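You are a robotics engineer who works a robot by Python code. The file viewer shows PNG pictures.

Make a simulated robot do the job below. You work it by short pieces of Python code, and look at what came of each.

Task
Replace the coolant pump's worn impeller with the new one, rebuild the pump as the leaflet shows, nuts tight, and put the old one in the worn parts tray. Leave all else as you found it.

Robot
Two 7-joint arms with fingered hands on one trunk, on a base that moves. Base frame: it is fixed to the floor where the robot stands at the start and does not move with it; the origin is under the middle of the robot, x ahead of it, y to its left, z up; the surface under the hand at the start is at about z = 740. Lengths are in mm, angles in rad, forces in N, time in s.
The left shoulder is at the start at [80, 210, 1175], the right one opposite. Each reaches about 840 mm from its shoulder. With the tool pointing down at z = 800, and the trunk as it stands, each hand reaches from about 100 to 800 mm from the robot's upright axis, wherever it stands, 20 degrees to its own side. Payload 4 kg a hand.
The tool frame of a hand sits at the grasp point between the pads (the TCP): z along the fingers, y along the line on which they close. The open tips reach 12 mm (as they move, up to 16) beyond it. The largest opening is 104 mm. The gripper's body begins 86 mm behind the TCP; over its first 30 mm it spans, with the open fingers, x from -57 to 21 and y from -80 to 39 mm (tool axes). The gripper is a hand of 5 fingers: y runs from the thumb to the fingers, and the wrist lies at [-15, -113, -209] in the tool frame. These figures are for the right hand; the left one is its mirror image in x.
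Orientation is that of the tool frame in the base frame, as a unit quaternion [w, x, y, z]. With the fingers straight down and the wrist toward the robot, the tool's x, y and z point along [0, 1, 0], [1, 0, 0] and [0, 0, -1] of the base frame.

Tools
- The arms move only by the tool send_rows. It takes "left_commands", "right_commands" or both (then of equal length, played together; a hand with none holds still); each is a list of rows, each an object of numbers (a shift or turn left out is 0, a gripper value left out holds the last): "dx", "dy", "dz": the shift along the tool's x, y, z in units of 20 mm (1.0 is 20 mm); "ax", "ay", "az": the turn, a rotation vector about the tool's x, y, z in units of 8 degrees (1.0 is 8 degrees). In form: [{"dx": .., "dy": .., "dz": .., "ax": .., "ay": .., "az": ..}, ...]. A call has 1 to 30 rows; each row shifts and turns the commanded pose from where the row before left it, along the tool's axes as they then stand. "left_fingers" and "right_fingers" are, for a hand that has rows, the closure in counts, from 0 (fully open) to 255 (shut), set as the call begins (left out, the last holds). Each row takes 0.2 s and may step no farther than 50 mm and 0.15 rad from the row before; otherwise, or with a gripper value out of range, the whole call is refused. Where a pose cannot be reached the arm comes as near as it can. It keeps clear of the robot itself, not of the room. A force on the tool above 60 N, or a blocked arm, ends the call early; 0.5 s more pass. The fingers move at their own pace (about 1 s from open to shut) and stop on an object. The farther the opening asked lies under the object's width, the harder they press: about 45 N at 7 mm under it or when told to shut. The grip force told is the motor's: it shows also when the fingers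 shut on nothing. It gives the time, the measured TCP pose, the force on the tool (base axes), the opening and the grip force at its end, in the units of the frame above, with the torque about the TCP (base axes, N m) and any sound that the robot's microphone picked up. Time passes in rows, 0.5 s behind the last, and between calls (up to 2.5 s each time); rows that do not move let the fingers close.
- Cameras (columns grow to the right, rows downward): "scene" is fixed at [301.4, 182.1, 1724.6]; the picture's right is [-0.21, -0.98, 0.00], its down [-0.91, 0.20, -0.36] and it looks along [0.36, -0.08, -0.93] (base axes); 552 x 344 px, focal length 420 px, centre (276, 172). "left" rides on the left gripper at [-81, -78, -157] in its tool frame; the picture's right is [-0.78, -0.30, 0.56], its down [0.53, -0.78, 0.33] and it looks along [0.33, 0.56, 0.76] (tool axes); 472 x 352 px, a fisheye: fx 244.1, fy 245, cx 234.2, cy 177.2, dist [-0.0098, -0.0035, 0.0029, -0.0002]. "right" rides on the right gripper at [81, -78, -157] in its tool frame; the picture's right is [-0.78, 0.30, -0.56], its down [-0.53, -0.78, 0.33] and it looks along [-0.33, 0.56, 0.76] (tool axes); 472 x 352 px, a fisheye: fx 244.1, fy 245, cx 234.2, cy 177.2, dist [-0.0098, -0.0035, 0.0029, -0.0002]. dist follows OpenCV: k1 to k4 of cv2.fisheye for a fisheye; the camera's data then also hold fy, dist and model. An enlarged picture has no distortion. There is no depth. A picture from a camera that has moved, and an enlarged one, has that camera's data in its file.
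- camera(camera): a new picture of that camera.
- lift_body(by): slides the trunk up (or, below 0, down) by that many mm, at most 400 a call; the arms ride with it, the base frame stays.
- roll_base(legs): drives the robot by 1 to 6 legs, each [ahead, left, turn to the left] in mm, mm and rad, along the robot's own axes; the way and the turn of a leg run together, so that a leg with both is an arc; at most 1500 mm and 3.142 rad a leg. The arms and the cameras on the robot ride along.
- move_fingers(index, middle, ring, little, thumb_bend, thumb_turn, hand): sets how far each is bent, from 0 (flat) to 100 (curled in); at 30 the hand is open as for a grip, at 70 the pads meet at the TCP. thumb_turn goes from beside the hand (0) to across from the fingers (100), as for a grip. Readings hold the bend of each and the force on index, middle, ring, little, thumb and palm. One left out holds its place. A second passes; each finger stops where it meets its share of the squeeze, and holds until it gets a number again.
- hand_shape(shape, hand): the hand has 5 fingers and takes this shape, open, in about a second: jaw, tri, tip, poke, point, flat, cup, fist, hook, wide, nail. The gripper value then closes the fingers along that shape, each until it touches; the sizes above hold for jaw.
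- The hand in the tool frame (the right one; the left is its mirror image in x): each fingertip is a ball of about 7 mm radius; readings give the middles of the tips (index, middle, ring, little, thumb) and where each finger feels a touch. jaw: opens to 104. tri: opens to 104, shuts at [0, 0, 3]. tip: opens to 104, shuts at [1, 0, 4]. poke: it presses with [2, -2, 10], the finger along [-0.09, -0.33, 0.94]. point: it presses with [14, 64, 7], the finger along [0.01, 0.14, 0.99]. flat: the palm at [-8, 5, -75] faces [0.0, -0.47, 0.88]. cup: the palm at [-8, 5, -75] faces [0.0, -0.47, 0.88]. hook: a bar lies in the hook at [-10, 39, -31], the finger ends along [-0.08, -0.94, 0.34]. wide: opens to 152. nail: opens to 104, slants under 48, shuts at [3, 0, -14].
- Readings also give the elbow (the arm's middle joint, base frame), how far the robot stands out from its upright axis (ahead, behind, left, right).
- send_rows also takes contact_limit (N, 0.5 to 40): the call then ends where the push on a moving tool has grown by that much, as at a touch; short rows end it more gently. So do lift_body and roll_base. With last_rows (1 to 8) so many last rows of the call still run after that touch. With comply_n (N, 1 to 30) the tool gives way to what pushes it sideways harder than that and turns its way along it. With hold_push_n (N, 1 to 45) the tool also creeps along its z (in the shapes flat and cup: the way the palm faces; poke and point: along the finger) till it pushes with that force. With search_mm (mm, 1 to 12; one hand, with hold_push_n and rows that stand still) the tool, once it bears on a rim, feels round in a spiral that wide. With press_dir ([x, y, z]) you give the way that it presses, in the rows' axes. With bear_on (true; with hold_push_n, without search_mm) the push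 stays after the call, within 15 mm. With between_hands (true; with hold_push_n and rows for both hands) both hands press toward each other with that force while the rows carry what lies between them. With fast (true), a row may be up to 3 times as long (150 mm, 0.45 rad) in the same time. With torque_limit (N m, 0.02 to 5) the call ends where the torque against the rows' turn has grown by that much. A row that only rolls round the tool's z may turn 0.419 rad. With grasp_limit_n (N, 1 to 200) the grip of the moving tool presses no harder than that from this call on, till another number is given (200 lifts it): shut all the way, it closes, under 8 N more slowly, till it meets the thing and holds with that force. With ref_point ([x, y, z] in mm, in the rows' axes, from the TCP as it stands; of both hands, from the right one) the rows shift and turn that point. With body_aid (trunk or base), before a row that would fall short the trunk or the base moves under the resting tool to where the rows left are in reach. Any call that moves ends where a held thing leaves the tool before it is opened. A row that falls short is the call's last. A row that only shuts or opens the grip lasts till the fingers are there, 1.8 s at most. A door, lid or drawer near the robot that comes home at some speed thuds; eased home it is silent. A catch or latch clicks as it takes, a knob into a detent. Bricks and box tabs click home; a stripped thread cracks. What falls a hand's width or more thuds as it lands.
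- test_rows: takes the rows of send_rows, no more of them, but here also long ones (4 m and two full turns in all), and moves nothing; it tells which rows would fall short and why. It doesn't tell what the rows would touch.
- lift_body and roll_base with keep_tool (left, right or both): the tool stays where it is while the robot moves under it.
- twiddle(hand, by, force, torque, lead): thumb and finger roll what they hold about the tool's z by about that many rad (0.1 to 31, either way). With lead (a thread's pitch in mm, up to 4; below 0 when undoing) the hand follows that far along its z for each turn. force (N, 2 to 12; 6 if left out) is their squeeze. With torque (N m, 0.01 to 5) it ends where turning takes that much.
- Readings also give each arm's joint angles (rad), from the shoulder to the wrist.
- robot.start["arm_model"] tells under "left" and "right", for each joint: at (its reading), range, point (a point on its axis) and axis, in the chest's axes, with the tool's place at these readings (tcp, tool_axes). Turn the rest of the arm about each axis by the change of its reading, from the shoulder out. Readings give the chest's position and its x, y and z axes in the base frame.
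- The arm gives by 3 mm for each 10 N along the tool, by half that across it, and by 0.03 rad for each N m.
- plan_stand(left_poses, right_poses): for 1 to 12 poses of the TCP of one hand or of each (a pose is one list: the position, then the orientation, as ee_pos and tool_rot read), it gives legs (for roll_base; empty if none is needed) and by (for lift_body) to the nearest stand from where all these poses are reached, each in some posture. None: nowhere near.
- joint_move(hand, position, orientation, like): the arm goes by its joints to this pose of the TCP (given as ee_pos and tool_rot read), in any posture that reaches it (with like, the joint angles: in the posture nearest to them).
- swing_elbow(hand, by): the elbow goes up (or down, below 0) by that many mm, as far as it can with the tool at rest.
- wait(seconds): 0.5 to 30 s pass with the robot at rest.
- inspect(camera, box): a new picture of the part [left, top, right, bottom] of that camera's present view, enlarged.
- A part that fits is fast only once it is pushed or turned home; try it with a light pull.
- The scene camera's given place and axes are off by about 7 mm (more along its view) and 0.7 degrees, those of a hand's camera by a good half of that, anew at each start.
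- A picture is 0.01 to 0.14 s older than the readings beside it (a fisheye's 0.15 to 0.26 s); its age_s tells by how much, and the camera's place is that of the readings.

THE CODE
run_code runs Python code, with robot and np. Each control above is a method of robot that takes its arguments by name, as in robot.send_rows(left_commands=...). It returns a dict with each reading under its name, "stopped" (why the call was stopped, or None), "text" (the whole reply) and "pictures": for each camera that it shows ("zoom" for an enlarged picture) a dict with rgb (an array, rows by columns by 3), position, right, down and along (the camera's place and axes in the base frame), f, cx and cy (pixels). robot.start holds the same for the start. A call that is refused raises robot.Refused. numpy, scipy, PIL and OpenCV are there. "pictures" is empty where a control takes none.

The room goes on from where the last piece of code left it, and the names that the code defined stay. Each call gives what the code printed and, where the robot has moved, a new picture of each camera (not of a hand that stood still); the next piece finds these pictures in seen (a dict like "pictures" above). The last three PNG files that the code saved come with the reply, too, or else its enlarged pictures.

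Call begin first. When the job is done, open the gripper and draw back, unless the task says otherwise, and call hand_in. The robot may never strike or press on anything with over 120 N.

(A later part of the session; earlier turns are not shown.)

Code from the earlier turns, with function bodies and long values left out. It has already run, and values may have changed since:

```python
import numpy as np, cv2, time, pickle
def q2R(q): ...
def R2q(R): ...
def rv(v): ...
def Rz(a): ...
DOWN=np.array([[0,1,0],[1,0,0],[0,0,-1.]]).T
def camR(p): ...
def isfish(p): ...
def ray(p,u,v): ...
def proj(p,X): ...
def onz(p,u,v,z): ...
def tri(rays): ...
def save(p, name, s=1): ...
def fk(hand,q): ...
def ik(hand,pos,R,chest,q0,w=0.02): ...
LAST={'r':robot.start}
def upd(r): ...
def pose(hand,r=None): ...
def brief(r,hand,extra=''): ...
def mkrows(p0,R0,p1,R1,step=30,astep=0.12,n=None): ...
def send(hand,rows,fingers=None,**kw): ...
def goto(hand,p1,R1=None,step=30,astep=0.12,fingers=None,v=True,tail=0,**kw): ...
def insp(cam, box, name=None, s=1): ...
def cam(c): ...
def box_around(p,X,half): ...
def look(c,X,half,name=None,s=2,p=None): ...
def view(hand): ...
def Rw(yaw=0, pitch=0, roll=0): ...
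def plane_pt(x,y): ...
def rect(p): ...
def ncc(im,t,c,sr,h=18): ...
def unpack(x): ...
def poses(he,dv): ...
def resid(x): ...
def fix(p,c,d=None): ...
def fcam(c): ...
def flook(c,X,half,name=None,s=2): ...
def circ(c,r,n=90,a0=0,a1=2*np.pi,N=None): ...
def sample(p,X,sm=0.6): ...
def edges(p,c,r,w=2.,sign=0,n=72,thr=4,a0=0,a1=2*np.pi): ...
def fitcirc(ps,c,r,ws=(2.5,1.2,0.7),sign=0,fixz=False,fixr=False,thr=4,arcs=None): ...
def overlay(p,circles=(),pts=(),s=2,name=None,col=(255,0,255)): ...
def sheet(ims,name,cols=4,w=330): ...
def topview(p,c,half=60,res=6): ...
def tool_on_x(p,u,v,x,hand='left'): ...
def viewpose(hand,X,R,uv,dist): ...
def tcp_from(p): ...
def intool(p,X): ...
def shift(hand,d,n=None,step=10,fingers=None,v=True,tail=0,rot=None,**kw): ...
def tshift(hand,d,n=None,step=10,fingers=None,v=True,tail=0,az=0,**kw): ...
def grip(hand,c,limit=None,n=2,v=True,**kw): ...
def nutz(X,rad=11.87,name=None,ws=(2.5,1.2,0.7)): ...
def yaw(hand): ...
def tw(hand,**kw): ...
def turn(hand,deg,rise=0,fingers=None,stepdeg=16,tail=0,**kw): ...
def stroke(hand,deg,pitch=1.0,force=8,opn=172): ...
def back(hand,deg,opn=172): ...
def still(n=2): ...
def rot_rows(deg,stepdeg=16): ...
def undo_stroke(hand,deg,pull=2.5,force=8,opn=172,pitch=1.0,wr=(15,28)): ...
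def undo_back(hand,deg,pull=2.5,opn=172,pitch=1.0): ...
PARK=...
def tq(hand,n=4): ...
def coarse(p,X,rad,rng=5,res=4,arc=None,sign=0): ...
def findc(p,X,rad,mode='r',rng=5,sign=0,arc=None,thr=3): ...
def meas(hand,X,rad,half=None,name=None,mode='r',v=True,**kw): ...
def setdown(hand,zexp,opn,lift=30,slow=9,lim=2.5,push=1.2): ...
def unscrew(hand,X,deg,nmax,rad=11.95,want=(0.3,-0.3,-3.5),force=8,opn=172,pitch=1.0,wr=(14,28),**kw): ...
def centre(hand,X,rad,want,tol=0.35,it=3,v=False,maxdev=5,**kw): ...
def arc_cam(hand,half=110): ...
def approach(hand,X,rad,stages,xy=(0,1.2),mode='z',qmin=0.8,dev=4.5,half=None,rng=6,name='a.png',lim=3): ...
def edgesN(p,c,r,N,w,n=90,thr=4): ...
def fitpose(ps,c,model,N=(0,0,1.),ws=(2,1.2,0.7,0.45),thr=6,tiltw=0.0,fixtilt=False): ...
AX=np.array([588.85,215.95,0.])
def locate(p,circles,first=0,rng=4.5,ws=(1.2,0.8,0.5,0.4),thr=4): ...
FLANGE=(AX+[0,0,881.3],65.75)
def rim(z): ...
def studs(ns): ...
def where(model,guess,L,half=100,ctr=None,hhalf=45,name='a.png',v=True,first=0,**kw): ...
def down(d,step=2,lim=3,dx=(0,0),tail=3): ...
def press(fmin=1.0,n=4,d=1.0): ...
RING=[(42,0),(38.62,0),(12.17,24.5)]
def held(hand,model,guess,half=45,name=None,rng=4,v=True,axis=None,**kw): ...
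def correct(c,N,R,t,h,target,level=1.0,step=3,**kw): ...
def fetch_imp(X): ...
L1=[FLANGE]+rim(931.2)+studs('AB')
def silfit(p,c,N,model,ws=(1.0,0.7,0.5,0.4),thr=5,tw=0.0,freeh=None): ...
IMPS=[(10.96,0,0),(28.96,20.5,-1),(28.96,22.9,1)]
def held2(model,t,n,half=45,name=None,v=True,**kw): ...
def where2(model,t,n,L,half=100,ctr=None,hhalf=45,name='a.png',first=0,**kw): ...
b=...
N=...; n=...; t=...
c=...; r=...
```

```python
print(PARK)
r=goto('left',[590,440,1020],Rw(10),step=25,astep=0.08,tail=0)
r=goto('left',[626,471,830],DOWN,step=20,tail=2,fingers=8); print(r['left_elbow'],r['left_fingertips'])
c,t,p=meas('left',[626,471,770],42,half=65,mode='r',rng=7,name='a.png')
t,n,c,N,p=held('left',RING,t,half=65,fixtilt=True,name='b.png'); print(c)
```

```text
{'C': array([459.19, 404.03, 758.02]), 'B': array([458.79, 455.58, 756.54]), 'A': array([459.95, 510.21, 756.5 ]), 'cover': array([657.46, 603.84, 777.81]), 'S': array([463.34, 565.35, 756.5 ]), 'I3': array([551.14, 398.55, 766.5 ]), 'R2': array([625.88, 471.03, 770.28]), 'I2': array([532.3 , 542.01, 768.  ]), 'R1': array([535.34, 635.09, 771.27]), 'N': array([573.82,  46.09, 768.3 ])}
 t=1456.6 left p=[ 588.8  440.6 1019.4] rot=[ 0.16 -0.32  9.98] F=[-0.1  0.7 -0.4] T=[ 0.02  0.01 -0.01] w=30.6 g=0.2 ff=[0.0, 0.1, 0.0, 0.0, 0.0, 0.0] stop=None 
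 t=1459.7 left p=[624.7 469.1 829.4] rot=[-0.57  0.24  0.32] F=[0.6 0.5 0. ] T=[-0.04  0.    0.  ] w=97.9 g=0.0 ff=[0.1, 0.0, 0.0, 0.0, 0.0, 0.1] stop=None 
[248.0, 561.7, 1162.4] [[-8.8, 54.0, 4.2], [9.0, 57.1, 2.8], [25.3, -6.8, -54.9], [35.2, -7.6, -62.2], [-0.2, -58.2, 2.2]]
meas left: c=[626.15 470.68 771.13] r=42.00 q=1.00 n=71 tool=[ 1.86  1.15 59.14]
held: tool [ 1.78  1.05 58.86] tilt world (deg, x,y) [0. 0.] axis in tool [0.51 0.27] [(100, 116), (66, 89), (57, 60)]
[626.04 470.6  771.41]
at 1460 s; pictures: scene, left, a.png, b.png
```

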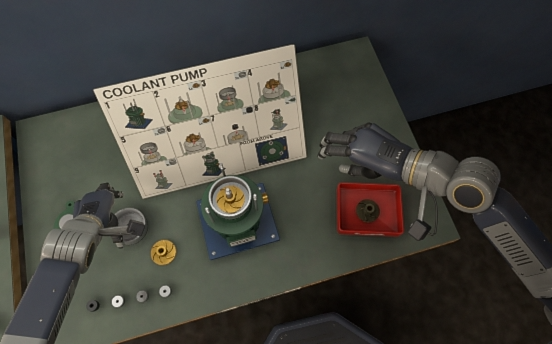

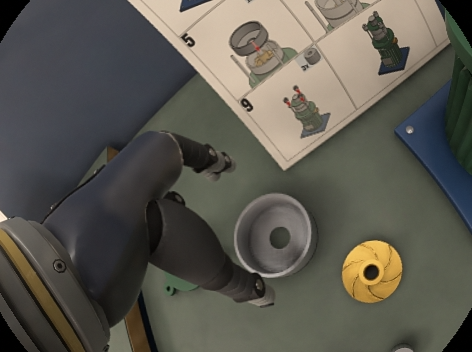

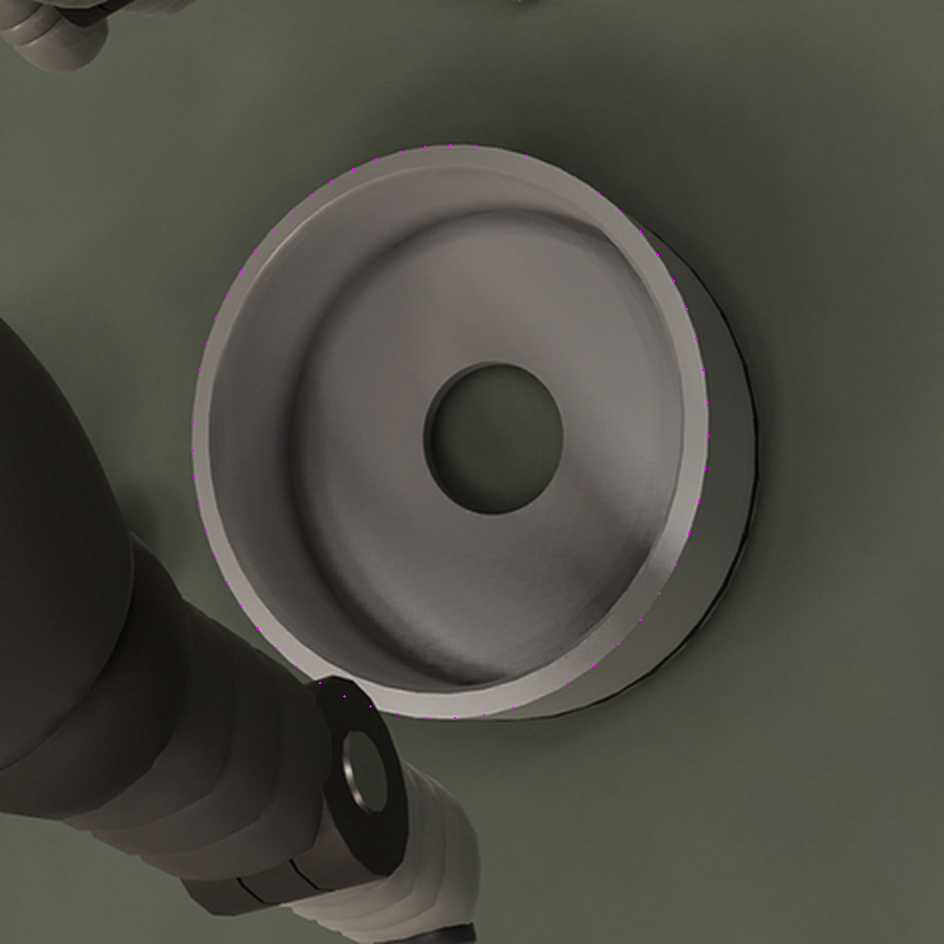

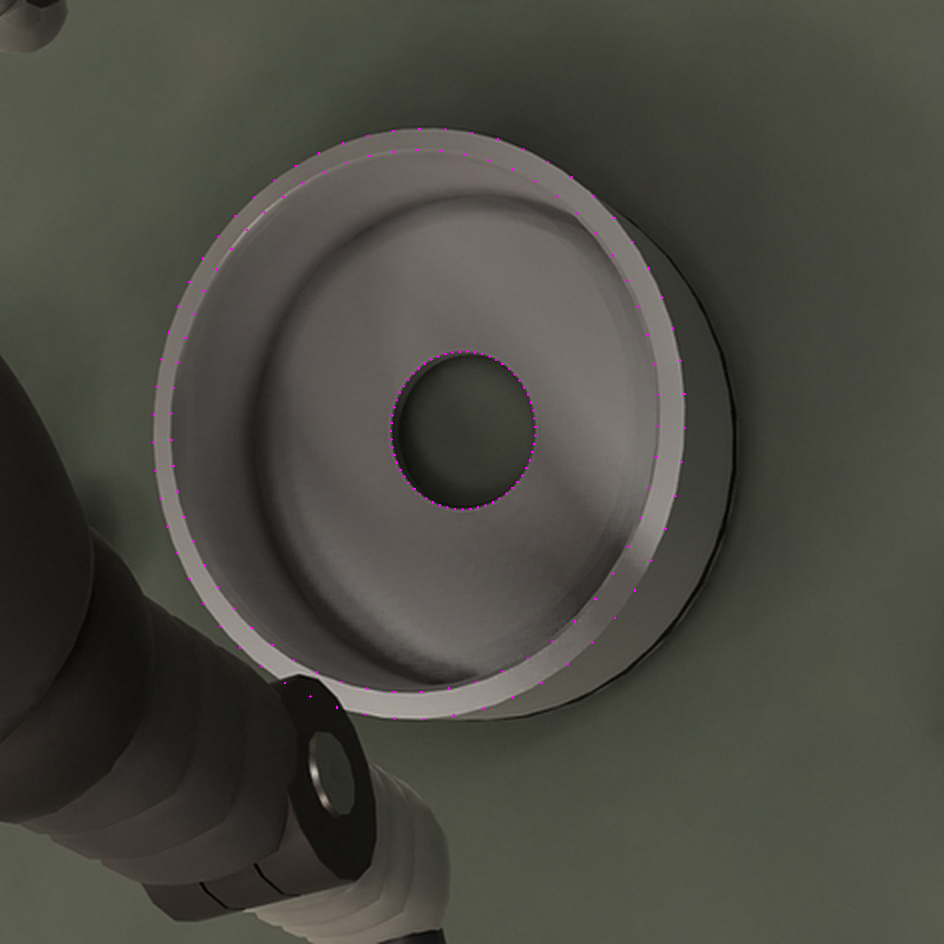

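```python
r=tshift('left',t-[0,-0.5,22],step=6,contact_limit=3,tail=1); assert not r['stopped']
t,n,c,N,p=held('left',RING,[0,-0.5,22],half=65,fixtilt=True)
r=tshift('left',t-[0,-0.5,-5.0],step=3,contact_limit=3,tail=2); assert not r['stopped']
t,n,c,N,p=held('left',RING,[0,-0.5,-5],half=65,fixtilt=True,name='b.png')
```

```text
t=1461.6 left p=[627.6 471.8 793.3] rot=[-0.57  0.24  0.32] F=[-0.1 -0.2  0.2] T=[ 0.02  0.   -0.04] w=97.9 g=0.0 ff=[0.0, 0.1, 0.1, 0.1, 0.0, 0.0] stop=None 
held: tool [-0.08 -1.6  24.36] tilt world (deg, x,y) [0. 0.] axis in tool [0.43 0.25] [(84, 88), (32, 72), (54, 60)]
 t=1464.1 left p=[624.2 471.3 763.2] rot=[-0.49  0.16  0.32] F=[ 0.1 -0.1 -0.1] T=[0.02 0.04 0.03] w=97.9 g=0.0 ff=[0.0, 0.0, 0.0, 0.0, 0.1, 0.0] stop=None 
held: tool [-1.57 -0.09 -7.2 ] tilt world (deg, x,y) [0. 0.] axis in tool [0.4  0.25] [(73, 78), (16, 72), (58, 60)]
at 1464 s; pictures: scene, left, b.png
```

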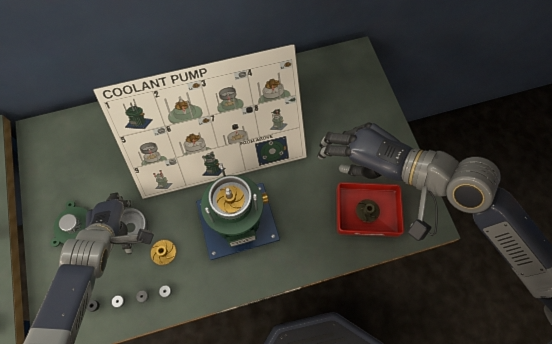

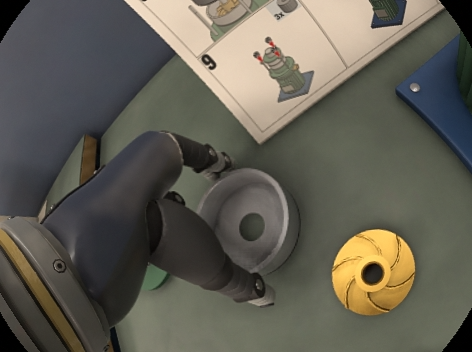

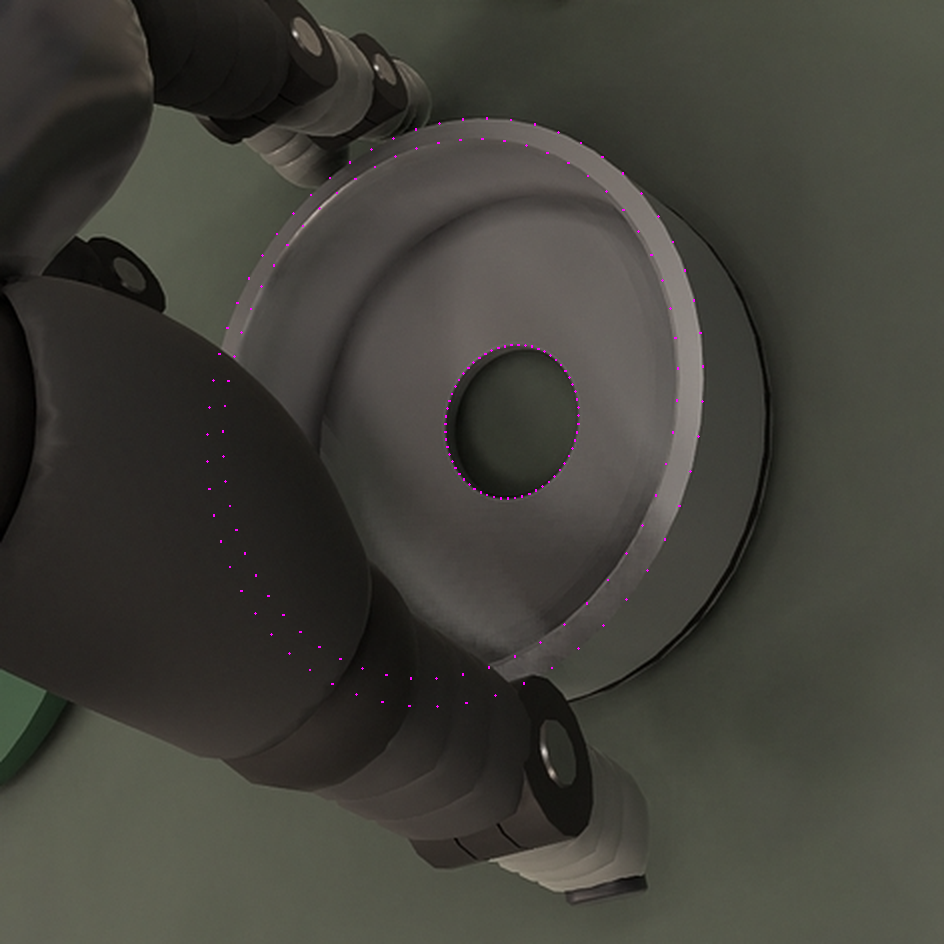

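```python
for i in range(3):
    e=t-[0,-0.3,-5.0]
    if np.abs(e).max()<0.8: break
    r=tshift('left',e,tail=2,v=False)
    t,n,c,N,p=held('left',RING,[0,-0.5,-5],half=65,fixtilt=True)
r=grip('left',255,limit=14,n=4); print(r.get('left_touch'))
t,n,c,N,p=held('left',RING,t,half=65,name='a.png')
```

```text
held: tool [-0.45 -0.4  -5.23] tilt world (deg, x,y) [0. 0.] axis in tool [0.39 0.25] [(63, 77), (34, 65), (56, 60)]
grip t=1466.5 left p=[625.7 470.5 765.6] rot=[-0.57  0.24  0.49] F=[-1.   0.1 -0.3] T=[ 0.01 -0.02  0.03] w=83.1 g=14.3 ff=[3.7, 7.1, 0.0, 0.0, 12.3, 0.0] stop=None 
   tips [[-7.6, 49.4, 6.2], [8.6, 46.3, 4.3], [23.9, -7.2, -60.0], [36.4, -6.4, -66.4], [0.0, -45.7, 3.1]]
[[-9.1, 42.0, -3.9], [8.6, 41.0, 4.0], None, None, [0.0, -40.5, 3.2]]
held: tool [-0.45  0.28 -5.34] tilt world (deg, x,y) [0.2 0.1] axis in tool [0.32 0.06] [(59, 72), (44, 70), (55, 60)]
at 1467 s; pictures: scene, left, a.png
```

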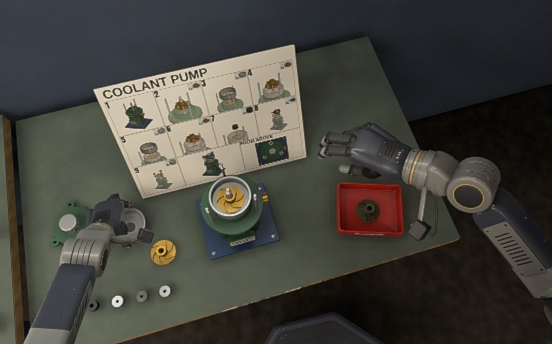

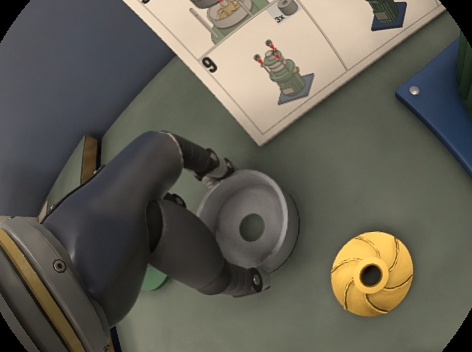

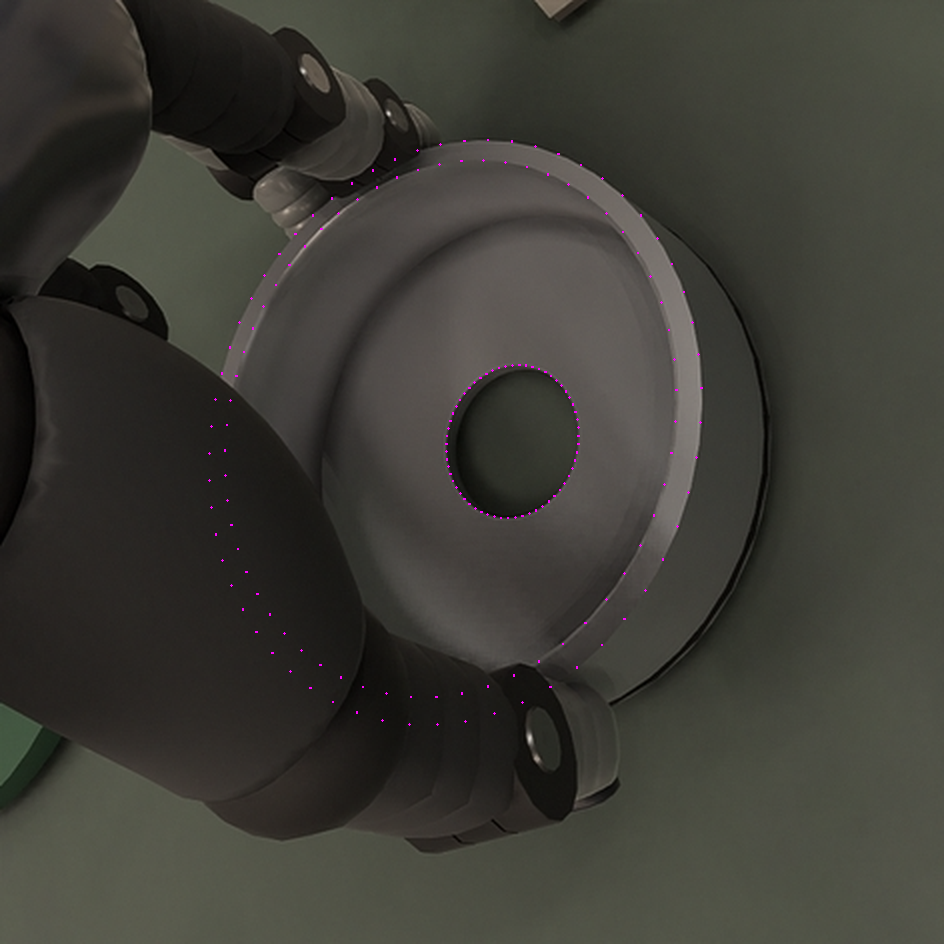

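```python
r=tshift('left',[0,0,-20],step=4,tail=5); print(r['left_mean force'],r.get('left_touch'))
t,n,c,N,p=held('left',RING,t,half=65,name='a.png')
r=robot.wait(seconds=2); upd(r); print(r.get('left_touch'))
t,n,c,N,p=held('left',RING,t,half=65,name='a.png')
```

```text
t=1468.7 left p=[625.1 470.9 786.4] rot=[-0.57  0.24  0.32] F=[-0.9  0.4 -3.3] T=[-0.02  0.03  0.02] w=83.6 g=13.8 ff=[3.4, 7.6, 0.0, 0.0, 11.8, 0.0] stop=None 
[-0.15, -0.05, -3.4] [[-8.2, 42.9, -3.4], [8.6, 41.9, 4.1], None, None, [0.7, -39.5, 3.6]]
held: tool [-0.88  0.95 -4.81] tilt world (deg, x,y) [ 0.06 -1.25] axis in tool [1.71 0.18] [(52, 73), (52, 76), (52, 58)]
[[-8.4, 42.0, -2.9], [7.6, 41.5, 4.0], None, None, [-0.4, -39.8, 2.4]]
held: tool [-0.9   0.92 -4.89] tilt world (deg, x,y) [ 0.06 -1.23] axis in tool [1.69 0.18] [(49, 71), (50, 76), (55, 58)]
at 1471 s; pictures: scene, left, a.png
```

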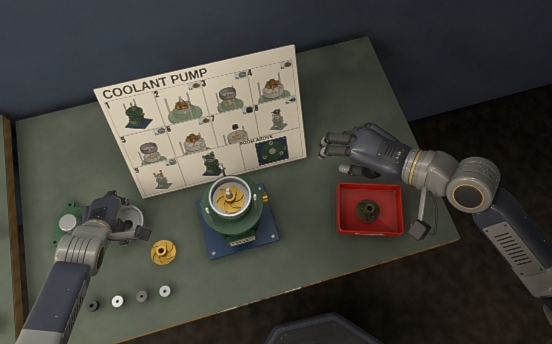

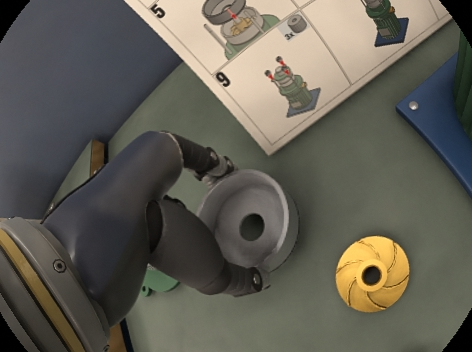

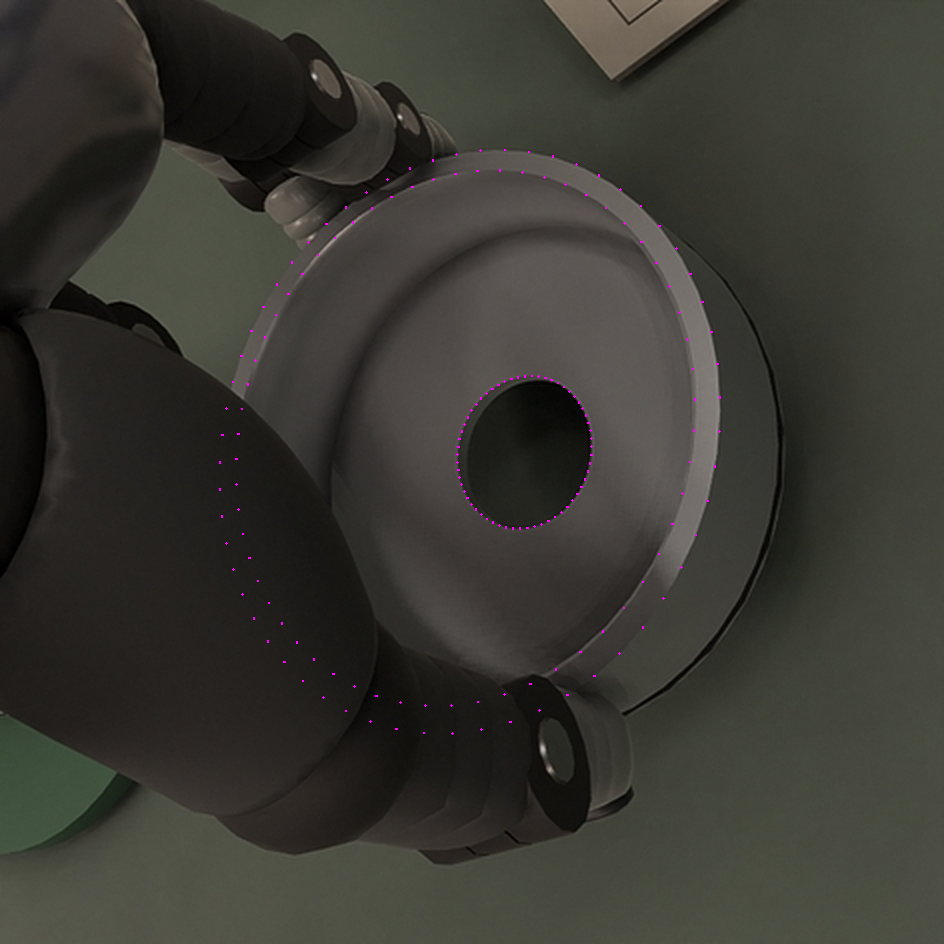

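```python
r=goto('left',[600,470,1030],DOWN,step=16,tail=1)
r=goto('left',[AX[0],AX[1],1025],Rw(37),step=14,astep=0.05,tail=3); print(r['left_elbow'],r.get('left_touch'))
c,N,t,P,R=where(RING,t,L1,hhalf=65)
print('bottom',c-26*N-AX, LAST['hq'], LAST['axis'])
```

```text
t=1474.4 left p=[ 601.4  468.3 1029.6] rot=[-0.08  0.08 -0.16] F=[-0.1  0.4 -3.2] T=[0.   0.04 0.04] w=84.5 g=13.9 ff=[2.5, 7.6, 0.0, 0.0, 10.4, 0.0] stop=None 
 t=1478.9 left p=[ 586.8  215.2 1021.9] rot=[ 0.33 -0.33 37.13] F=[ 0.7  0.1 -3.4] T=[ 0.03  0.02 -0.02] w=84.5 g=14.2 ff=[3.0, 7.6, 0.0, 0.0, 10.8, 0.0] stop=None 
[429.7, 447.3, 1279.5] [[-9.5, 43.8, -0.2], [7.6, 42.3, 5.0], None, None, [-0.2, -38.5, 3.8]]
where: top [   1.77   -2.94 1025.79] tilt [ 4.59 -4.59] in tool [-2.03  2.26 -3.02] | d [-0.74 -0.16  0.84] [(52, 69), (36, 48), (54, 61), (11, 12), (10, 15)]
bottom [ -0.31  -0.86 999.96] [(57, 75), (50, 80), (58, 60)] [ 0.11 -0.02  0.99]
at 1479 s; pictures: scene, left, a.png
```

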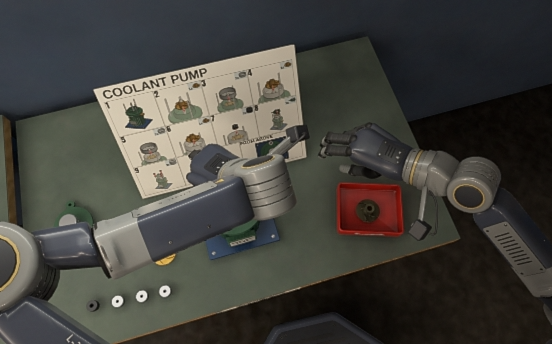

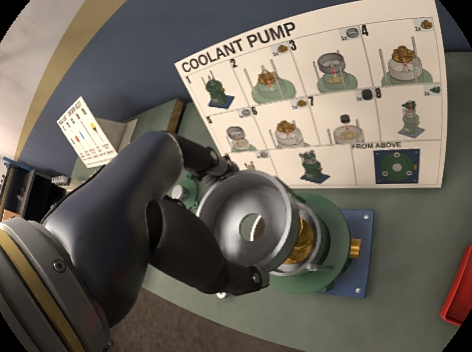

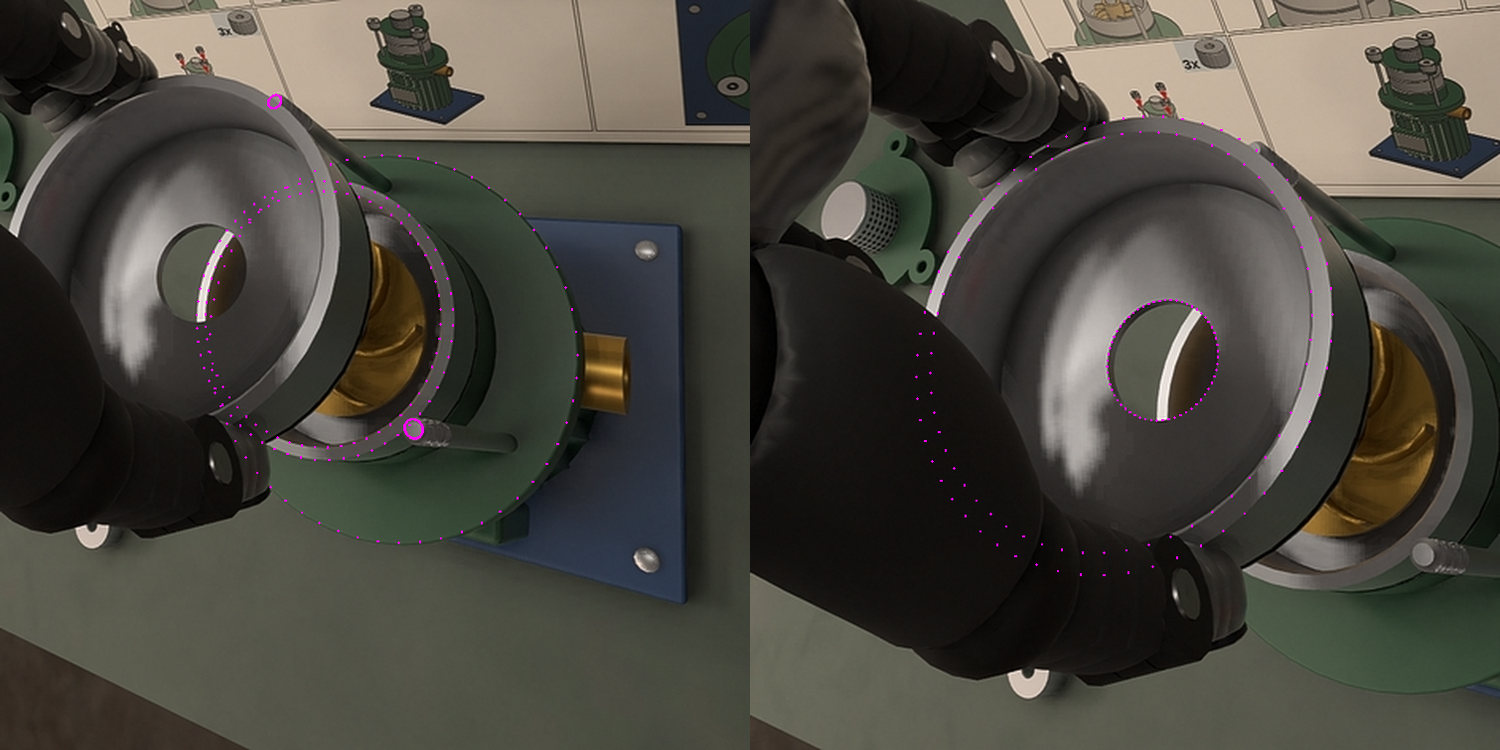

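```python
r=correct(c,N,R,t,26,AX+[0,0,985],contact_limit=3); brief(r,'left')
c,N,t,P,R=where(RING,t,L1,hhalf=65,axis=LAST['axis']); print('bottom',c-26*N-AX, LAST['hq'], LAST['axis'])
b=c-26*N-AX
if not r['stopped'] and np.hypot(*b[:2])<4:
    r=correct(c,N,R,t,26,AX+[0,0,950],contact_limit=3); brief(r,'left')
    c,N,t,P,R=where(RING,t,L1,hhalf=65,axis=LAST['axis'],name='b.png'); print('bottom',c-26*N-AX, LAST['hq'], LAST['axis'],r.get('left_touch'))
```

```text
t=1480.7 left p=[ 587.   216.1 1008. ] rot=[-5.61 -3.47 37.14] F=[ 0.3 -0.7 -4.2] T=[-0.02  0.05  0.04] w=84.5 g=14.2 ff=[3.0, 7.8, 0.1, 0.1, 10.7, 0.1] stop=None 
where: top [   0.5     0.63 1010.17] tilt [ 1.3  -1.33] in tool [-2.31  2.18 -2.81] | d [-0.1   0.42 -0.29] [(45, 55), (29, 42), (42, 50), (7, 10), (6, 18)]
bottom [ -0.09   1.23 984.19] [(56, 76), (64, 85), (51, 55)] [ 0.14 -0.03  0.99]
 t=1483.7 left p=[586.2 216.8 974. ] rot=[-7.1  -3.96 37.07] F=[-0.3 -0.5 -3.3] T=[-0.04  0.07 -0.02] w=84.7 g=14.0 ff=[2.8, 8.1, 0.1, 0.0, 10.9, 0.1] stop=None 
where: top [  0.43   0.14 976.96] tilt [ 0.68 -0.98] in tool [-2.14  2.14 -2.64] | d [-0.84  0.98 -0.98] [(49, 63), (19, 30), (32, 37), (14, 20), (9, 16)]
bottom [  0.12   0.59 950.97] [(48, 73), (67, 80), (48, 53)] [ 0.16 -0.03  0.99] [[-8.0, 43.4, 0.6], [8.0, 41.3, 4.9], None, None, [1.6, -39.1, 4.0]]
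at 1484 s; pictures: scene, left, a.png, b.png
```

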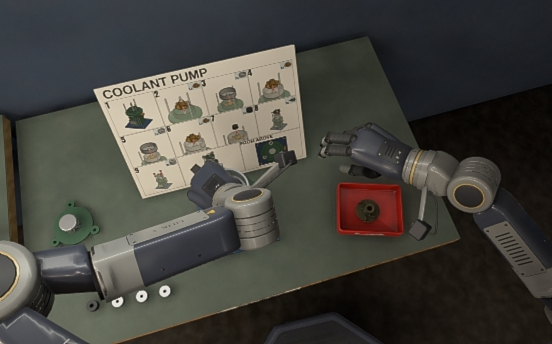

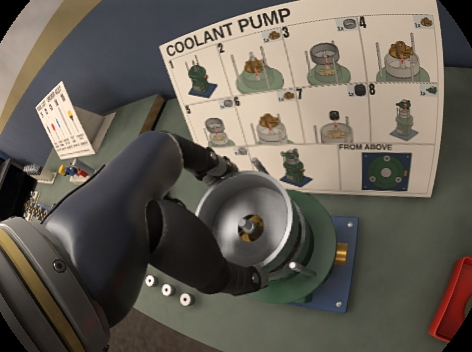

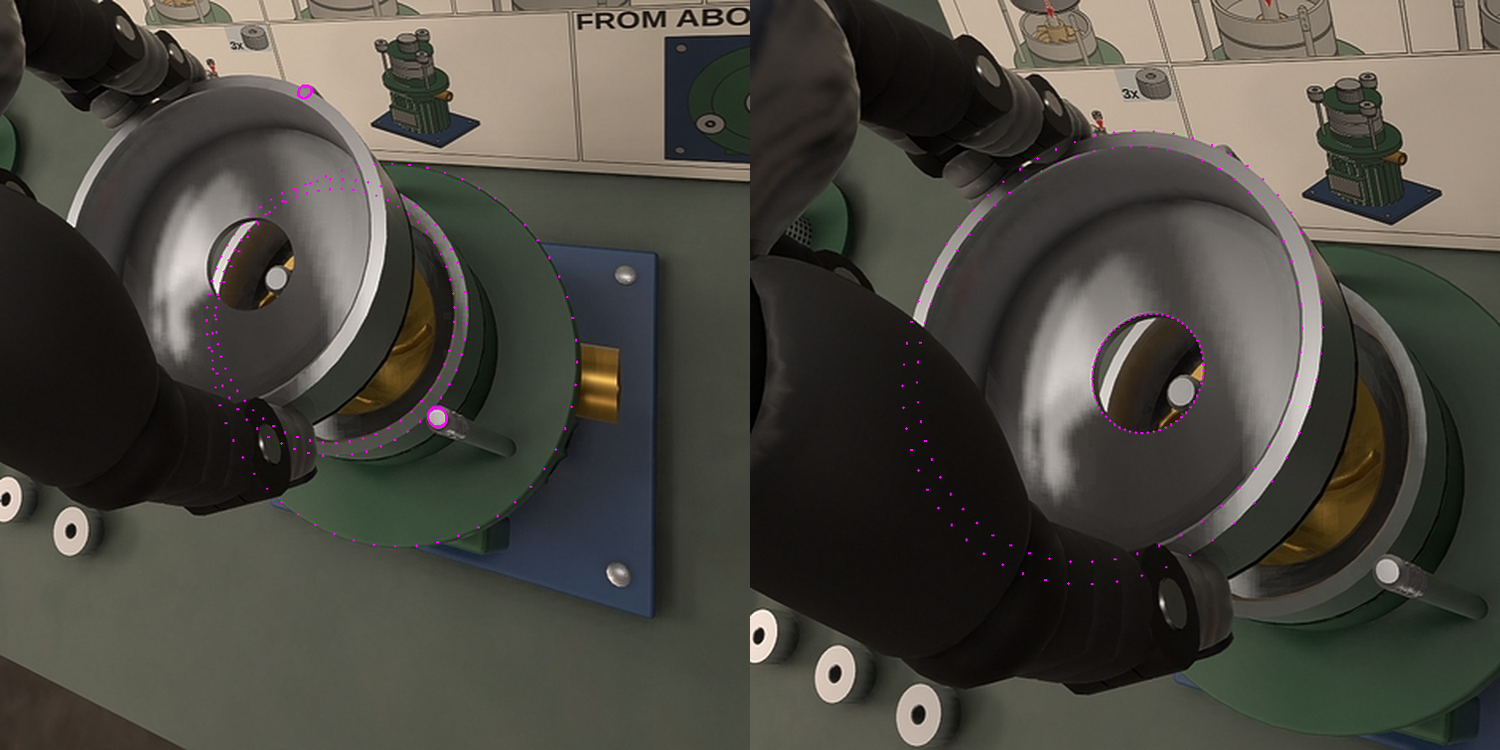

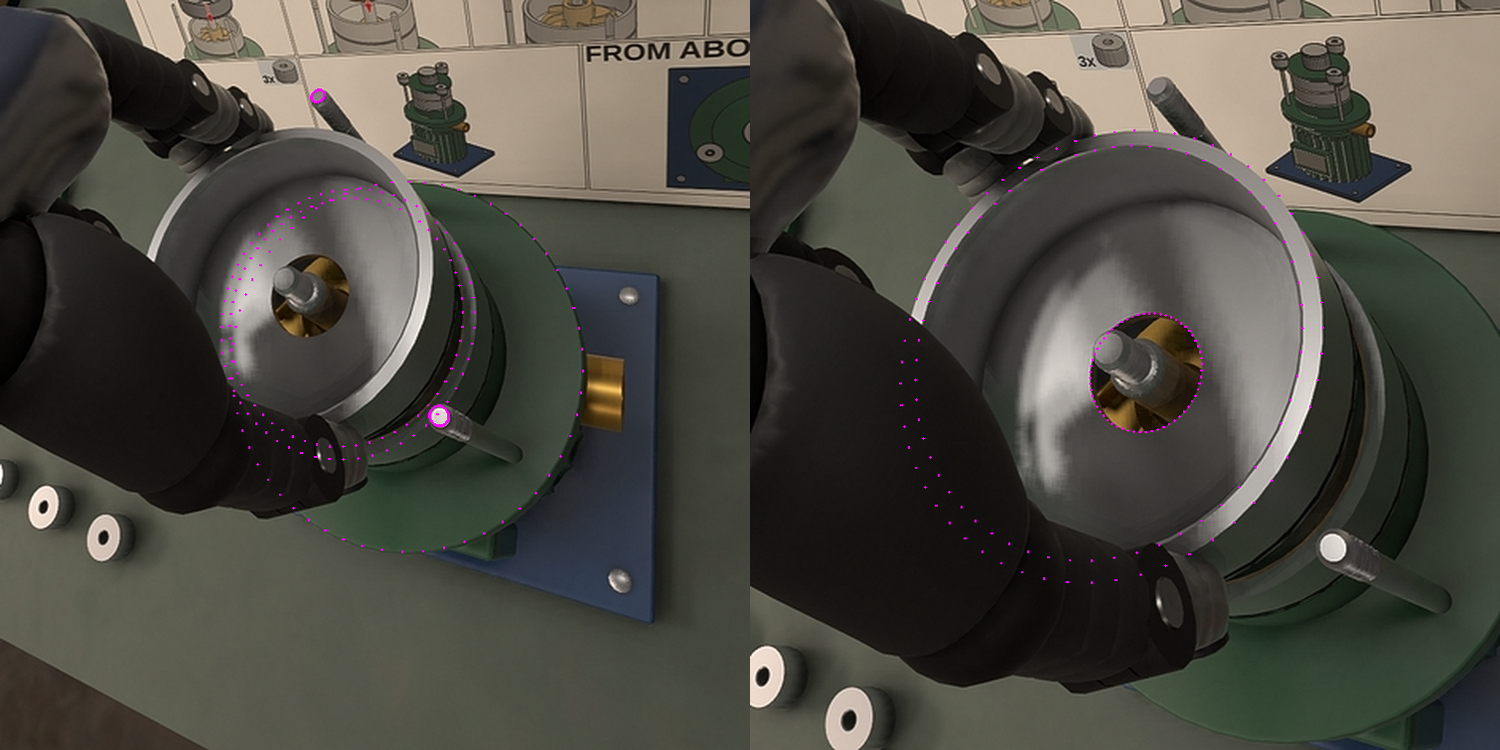

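```python
r=correct(c,N,R,t,26,AX+[-0.2,0.1,938.5],contact_limit=3); brief(r,'left')
LF=[FLANGE]+studs('AB')
c,N,t,P,R=where(RING,t,LF,hhalf=65,axis=LAST['axis']); print('bottom',c-26*N-AX, LAST['hq'], LAST['axis'],r.get('left_touch'))
p=flook('right',AX+[0,0,940],70,name='b.png')
```

```text
t=1485.3 left p=[585.4 215.8 961.9] rot=[-8.09 -4.46 37.  ] F=[-0.5 -0.3 -2.8] T=[0.01 0.   0.01] w=84.6 g=13.6 ff=[2.9, 7.3, 0.0, 0.0, 10.3, 0.0] stop=None 
where: top [ -0.21  -0.1  965.04] tilt [ 0.12 -0.32] in tool [-2.54  2.08 -2.5 ] | d [-1.79 -0.37 -0.28] [(39, 58), (18, 26), (24, 28)]
bottom [ -0.27   0.04 939.04] [(57, 75), (59, 80), (45, 55)] [ 0.16 -0.03  0.99] [[-8.4, 43.6, 1.2], [8.4, 41.8, 5.2], None, None, [-0.7, -38.7, 3.7]]
at 1485 s; pictures: scene, left, a.png, b.png
```

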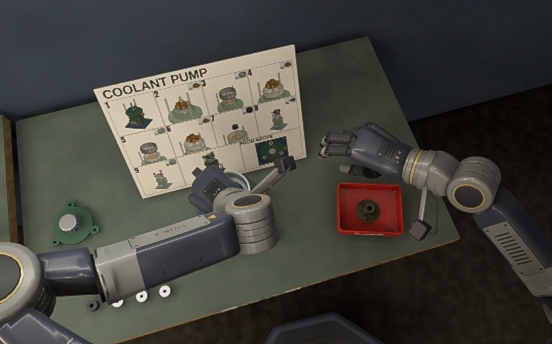

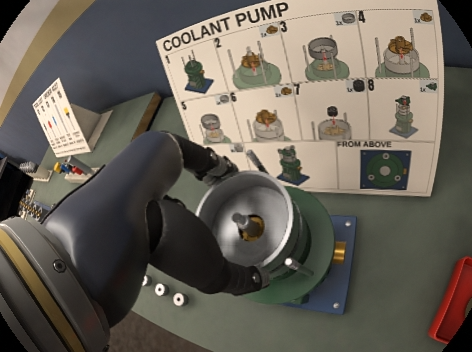

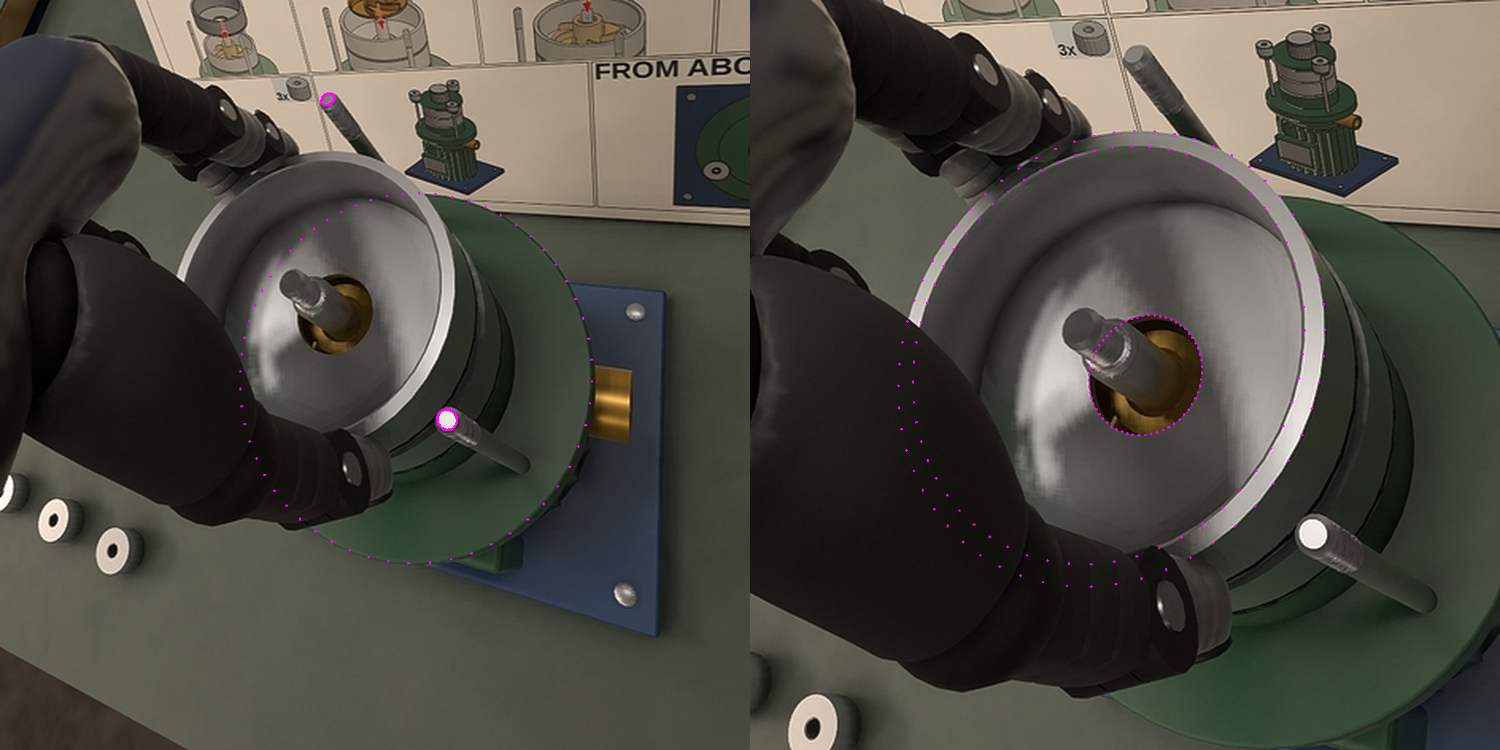

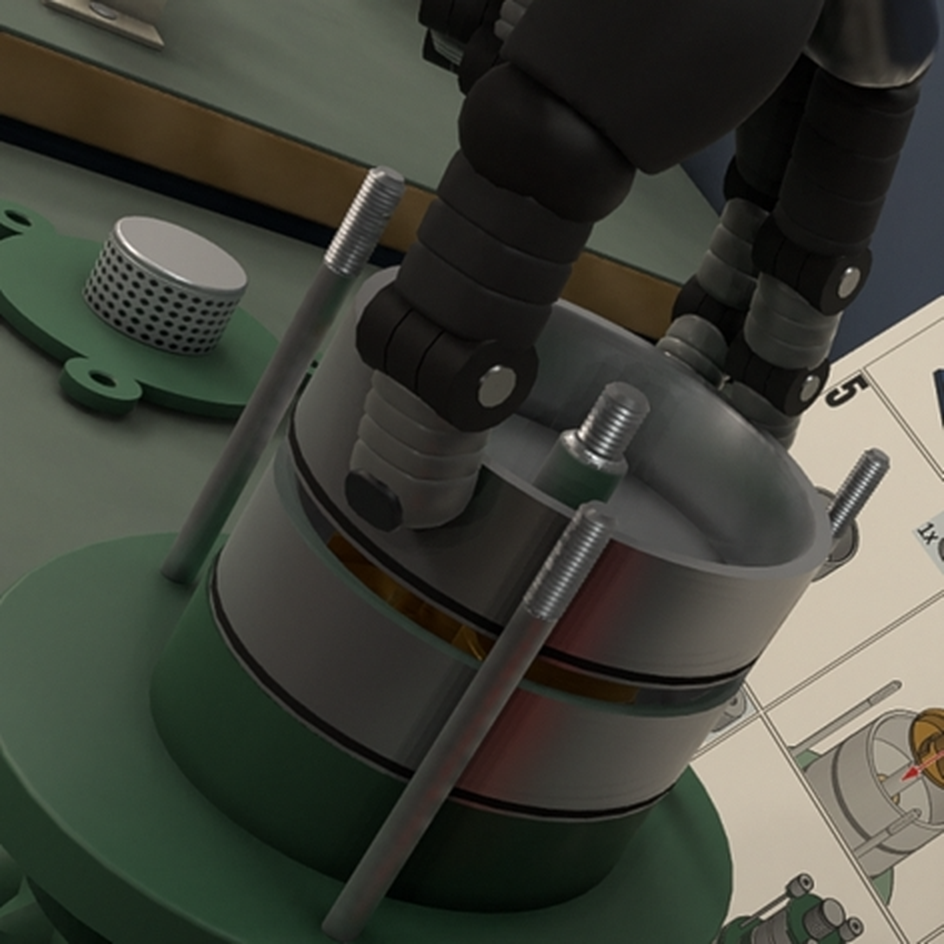

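```python
r=down(5,step=1.2,lim=2.5)
for i in range(7):
    r=shift('left',[0,0,-1.0],tail=3,v=False); f=r['left_mean force']; print(f,pose('left')[0],r['left_width'])
    if f[2]>1.0: break
c,N,t,P,R=where(RING,t,LF,hhalf=65,axis=LAST['axis']); print('bottom',c-26*N-AX, LAST['hq'], LAST['axis'],r.get('left_touch'))
p=flook('right',AX+[0,0,935],70,name='b.png')
```

```text
down 5 [586.3 215.9 957.1] F [-0.05, 0.09, -3.2] w 84.6 None
[-0.06, -0.49, -3.22] [586.5 215.7 954.4] 84.7
[0.03, 0.17, -0.52] [586.1 216.6 953.3] 84.7
[-0.03, 0.15, 1.01] [586.1 216.6 953.1] 84.7
where: top [  0.7   -0.1  958.32] tilt [ 0.1  -0.06] in tool [-2.8   2.13 -3.03] | d [-0.4   1.08 -0.38] [(45, 53), (8, 14), (15, 21)]
bottom [  0.65  -0.07 932.32] [(50, 69), (69, 85), (48, 55)] [ 0.16 -0.03  0.99] [[-8.2, 43.1, 0.0], [6.6, 42.1, 5.1], None, None, [0.0, -39.6, 4.7]]
at 1490 s; pictures: scene, left, a.png, b.png
```

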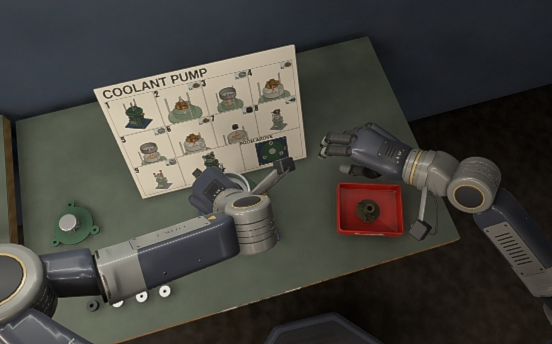

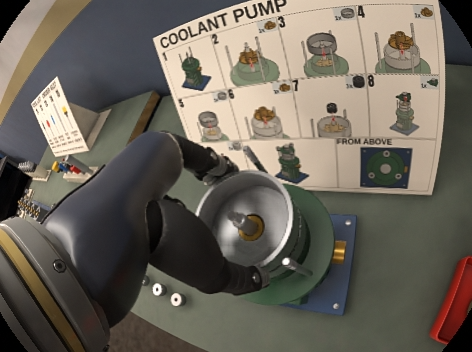

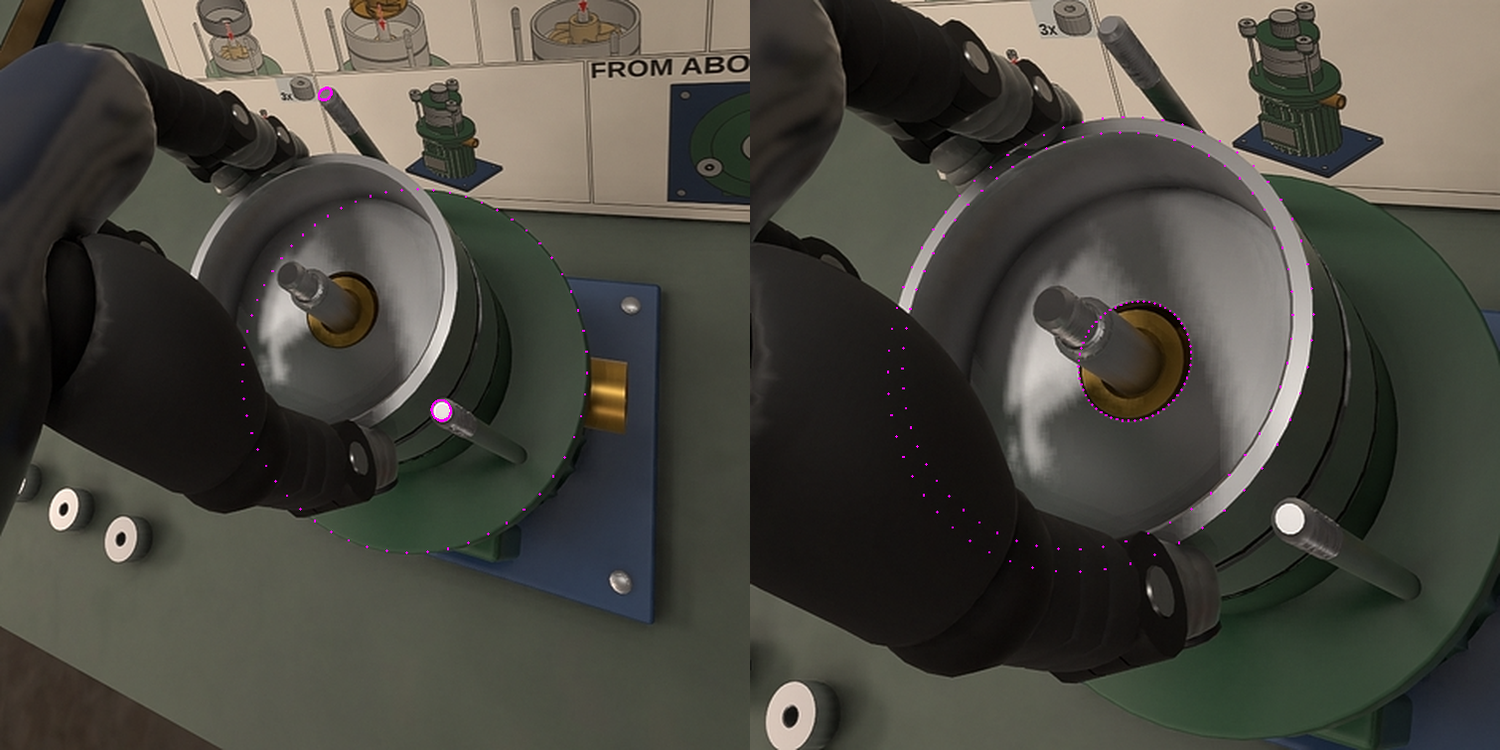

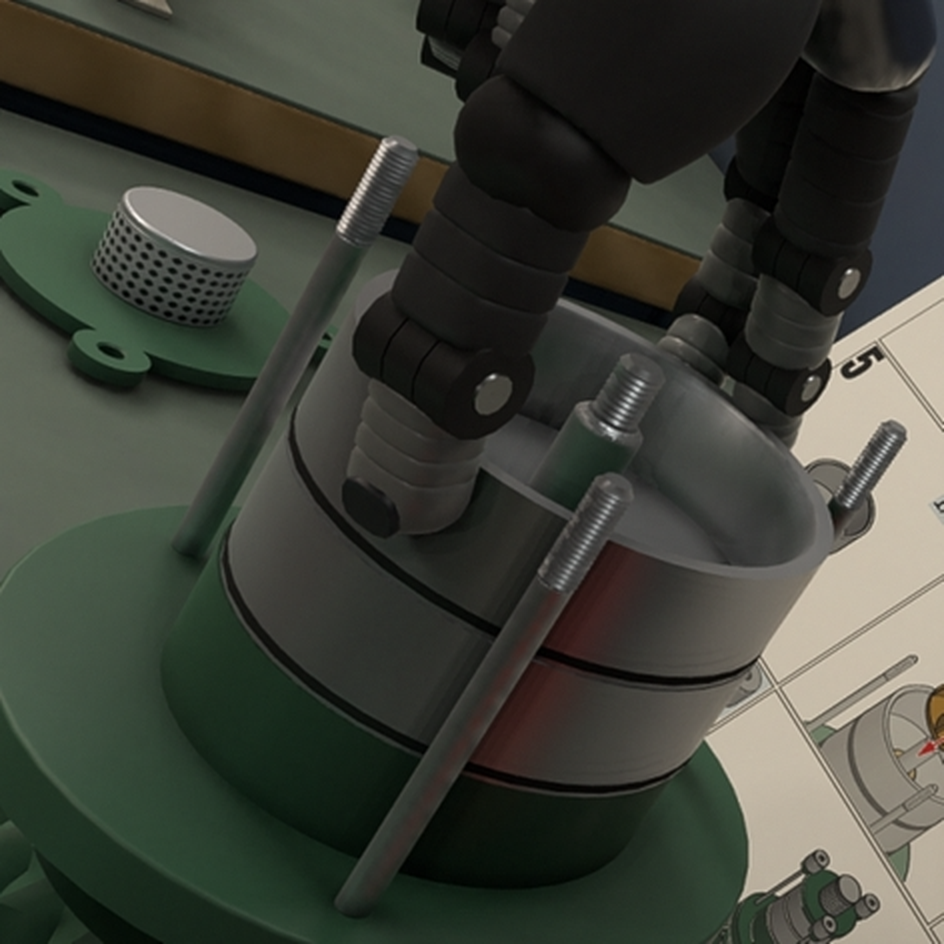

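```python
r=shift('left',[-0.3,0,-1.5],tail=3,v=False); print(r['left_mean force'],pose('left')[0],r['left_width'])
c,N,t,P,R=where(RING,t,LF,hhalf=65,axis=LAST['axis'],name='c.png'); print('bottom',c-26*N-AX, LAST['hq'])
p=flook('right',AX+[0,-40,920],42,name='b.png')
```

```text
[1.48, 0.63, 3.07] [585.8 216.5 952.9] 84.7
where: top [  1.11   0.64 957.18] tilt [ 0.11 -0.26] in tool [-2.88  2.54 -2.89] | d [-0.67  0.4   0.46] [(35, 46), (17, 17), (28, 30)]
bottom [  1.06   0.76 931.18] [(57, 69), (60, 82), (49, 56)]
at 1491 s; pictures: scene, c.png, b.png
```

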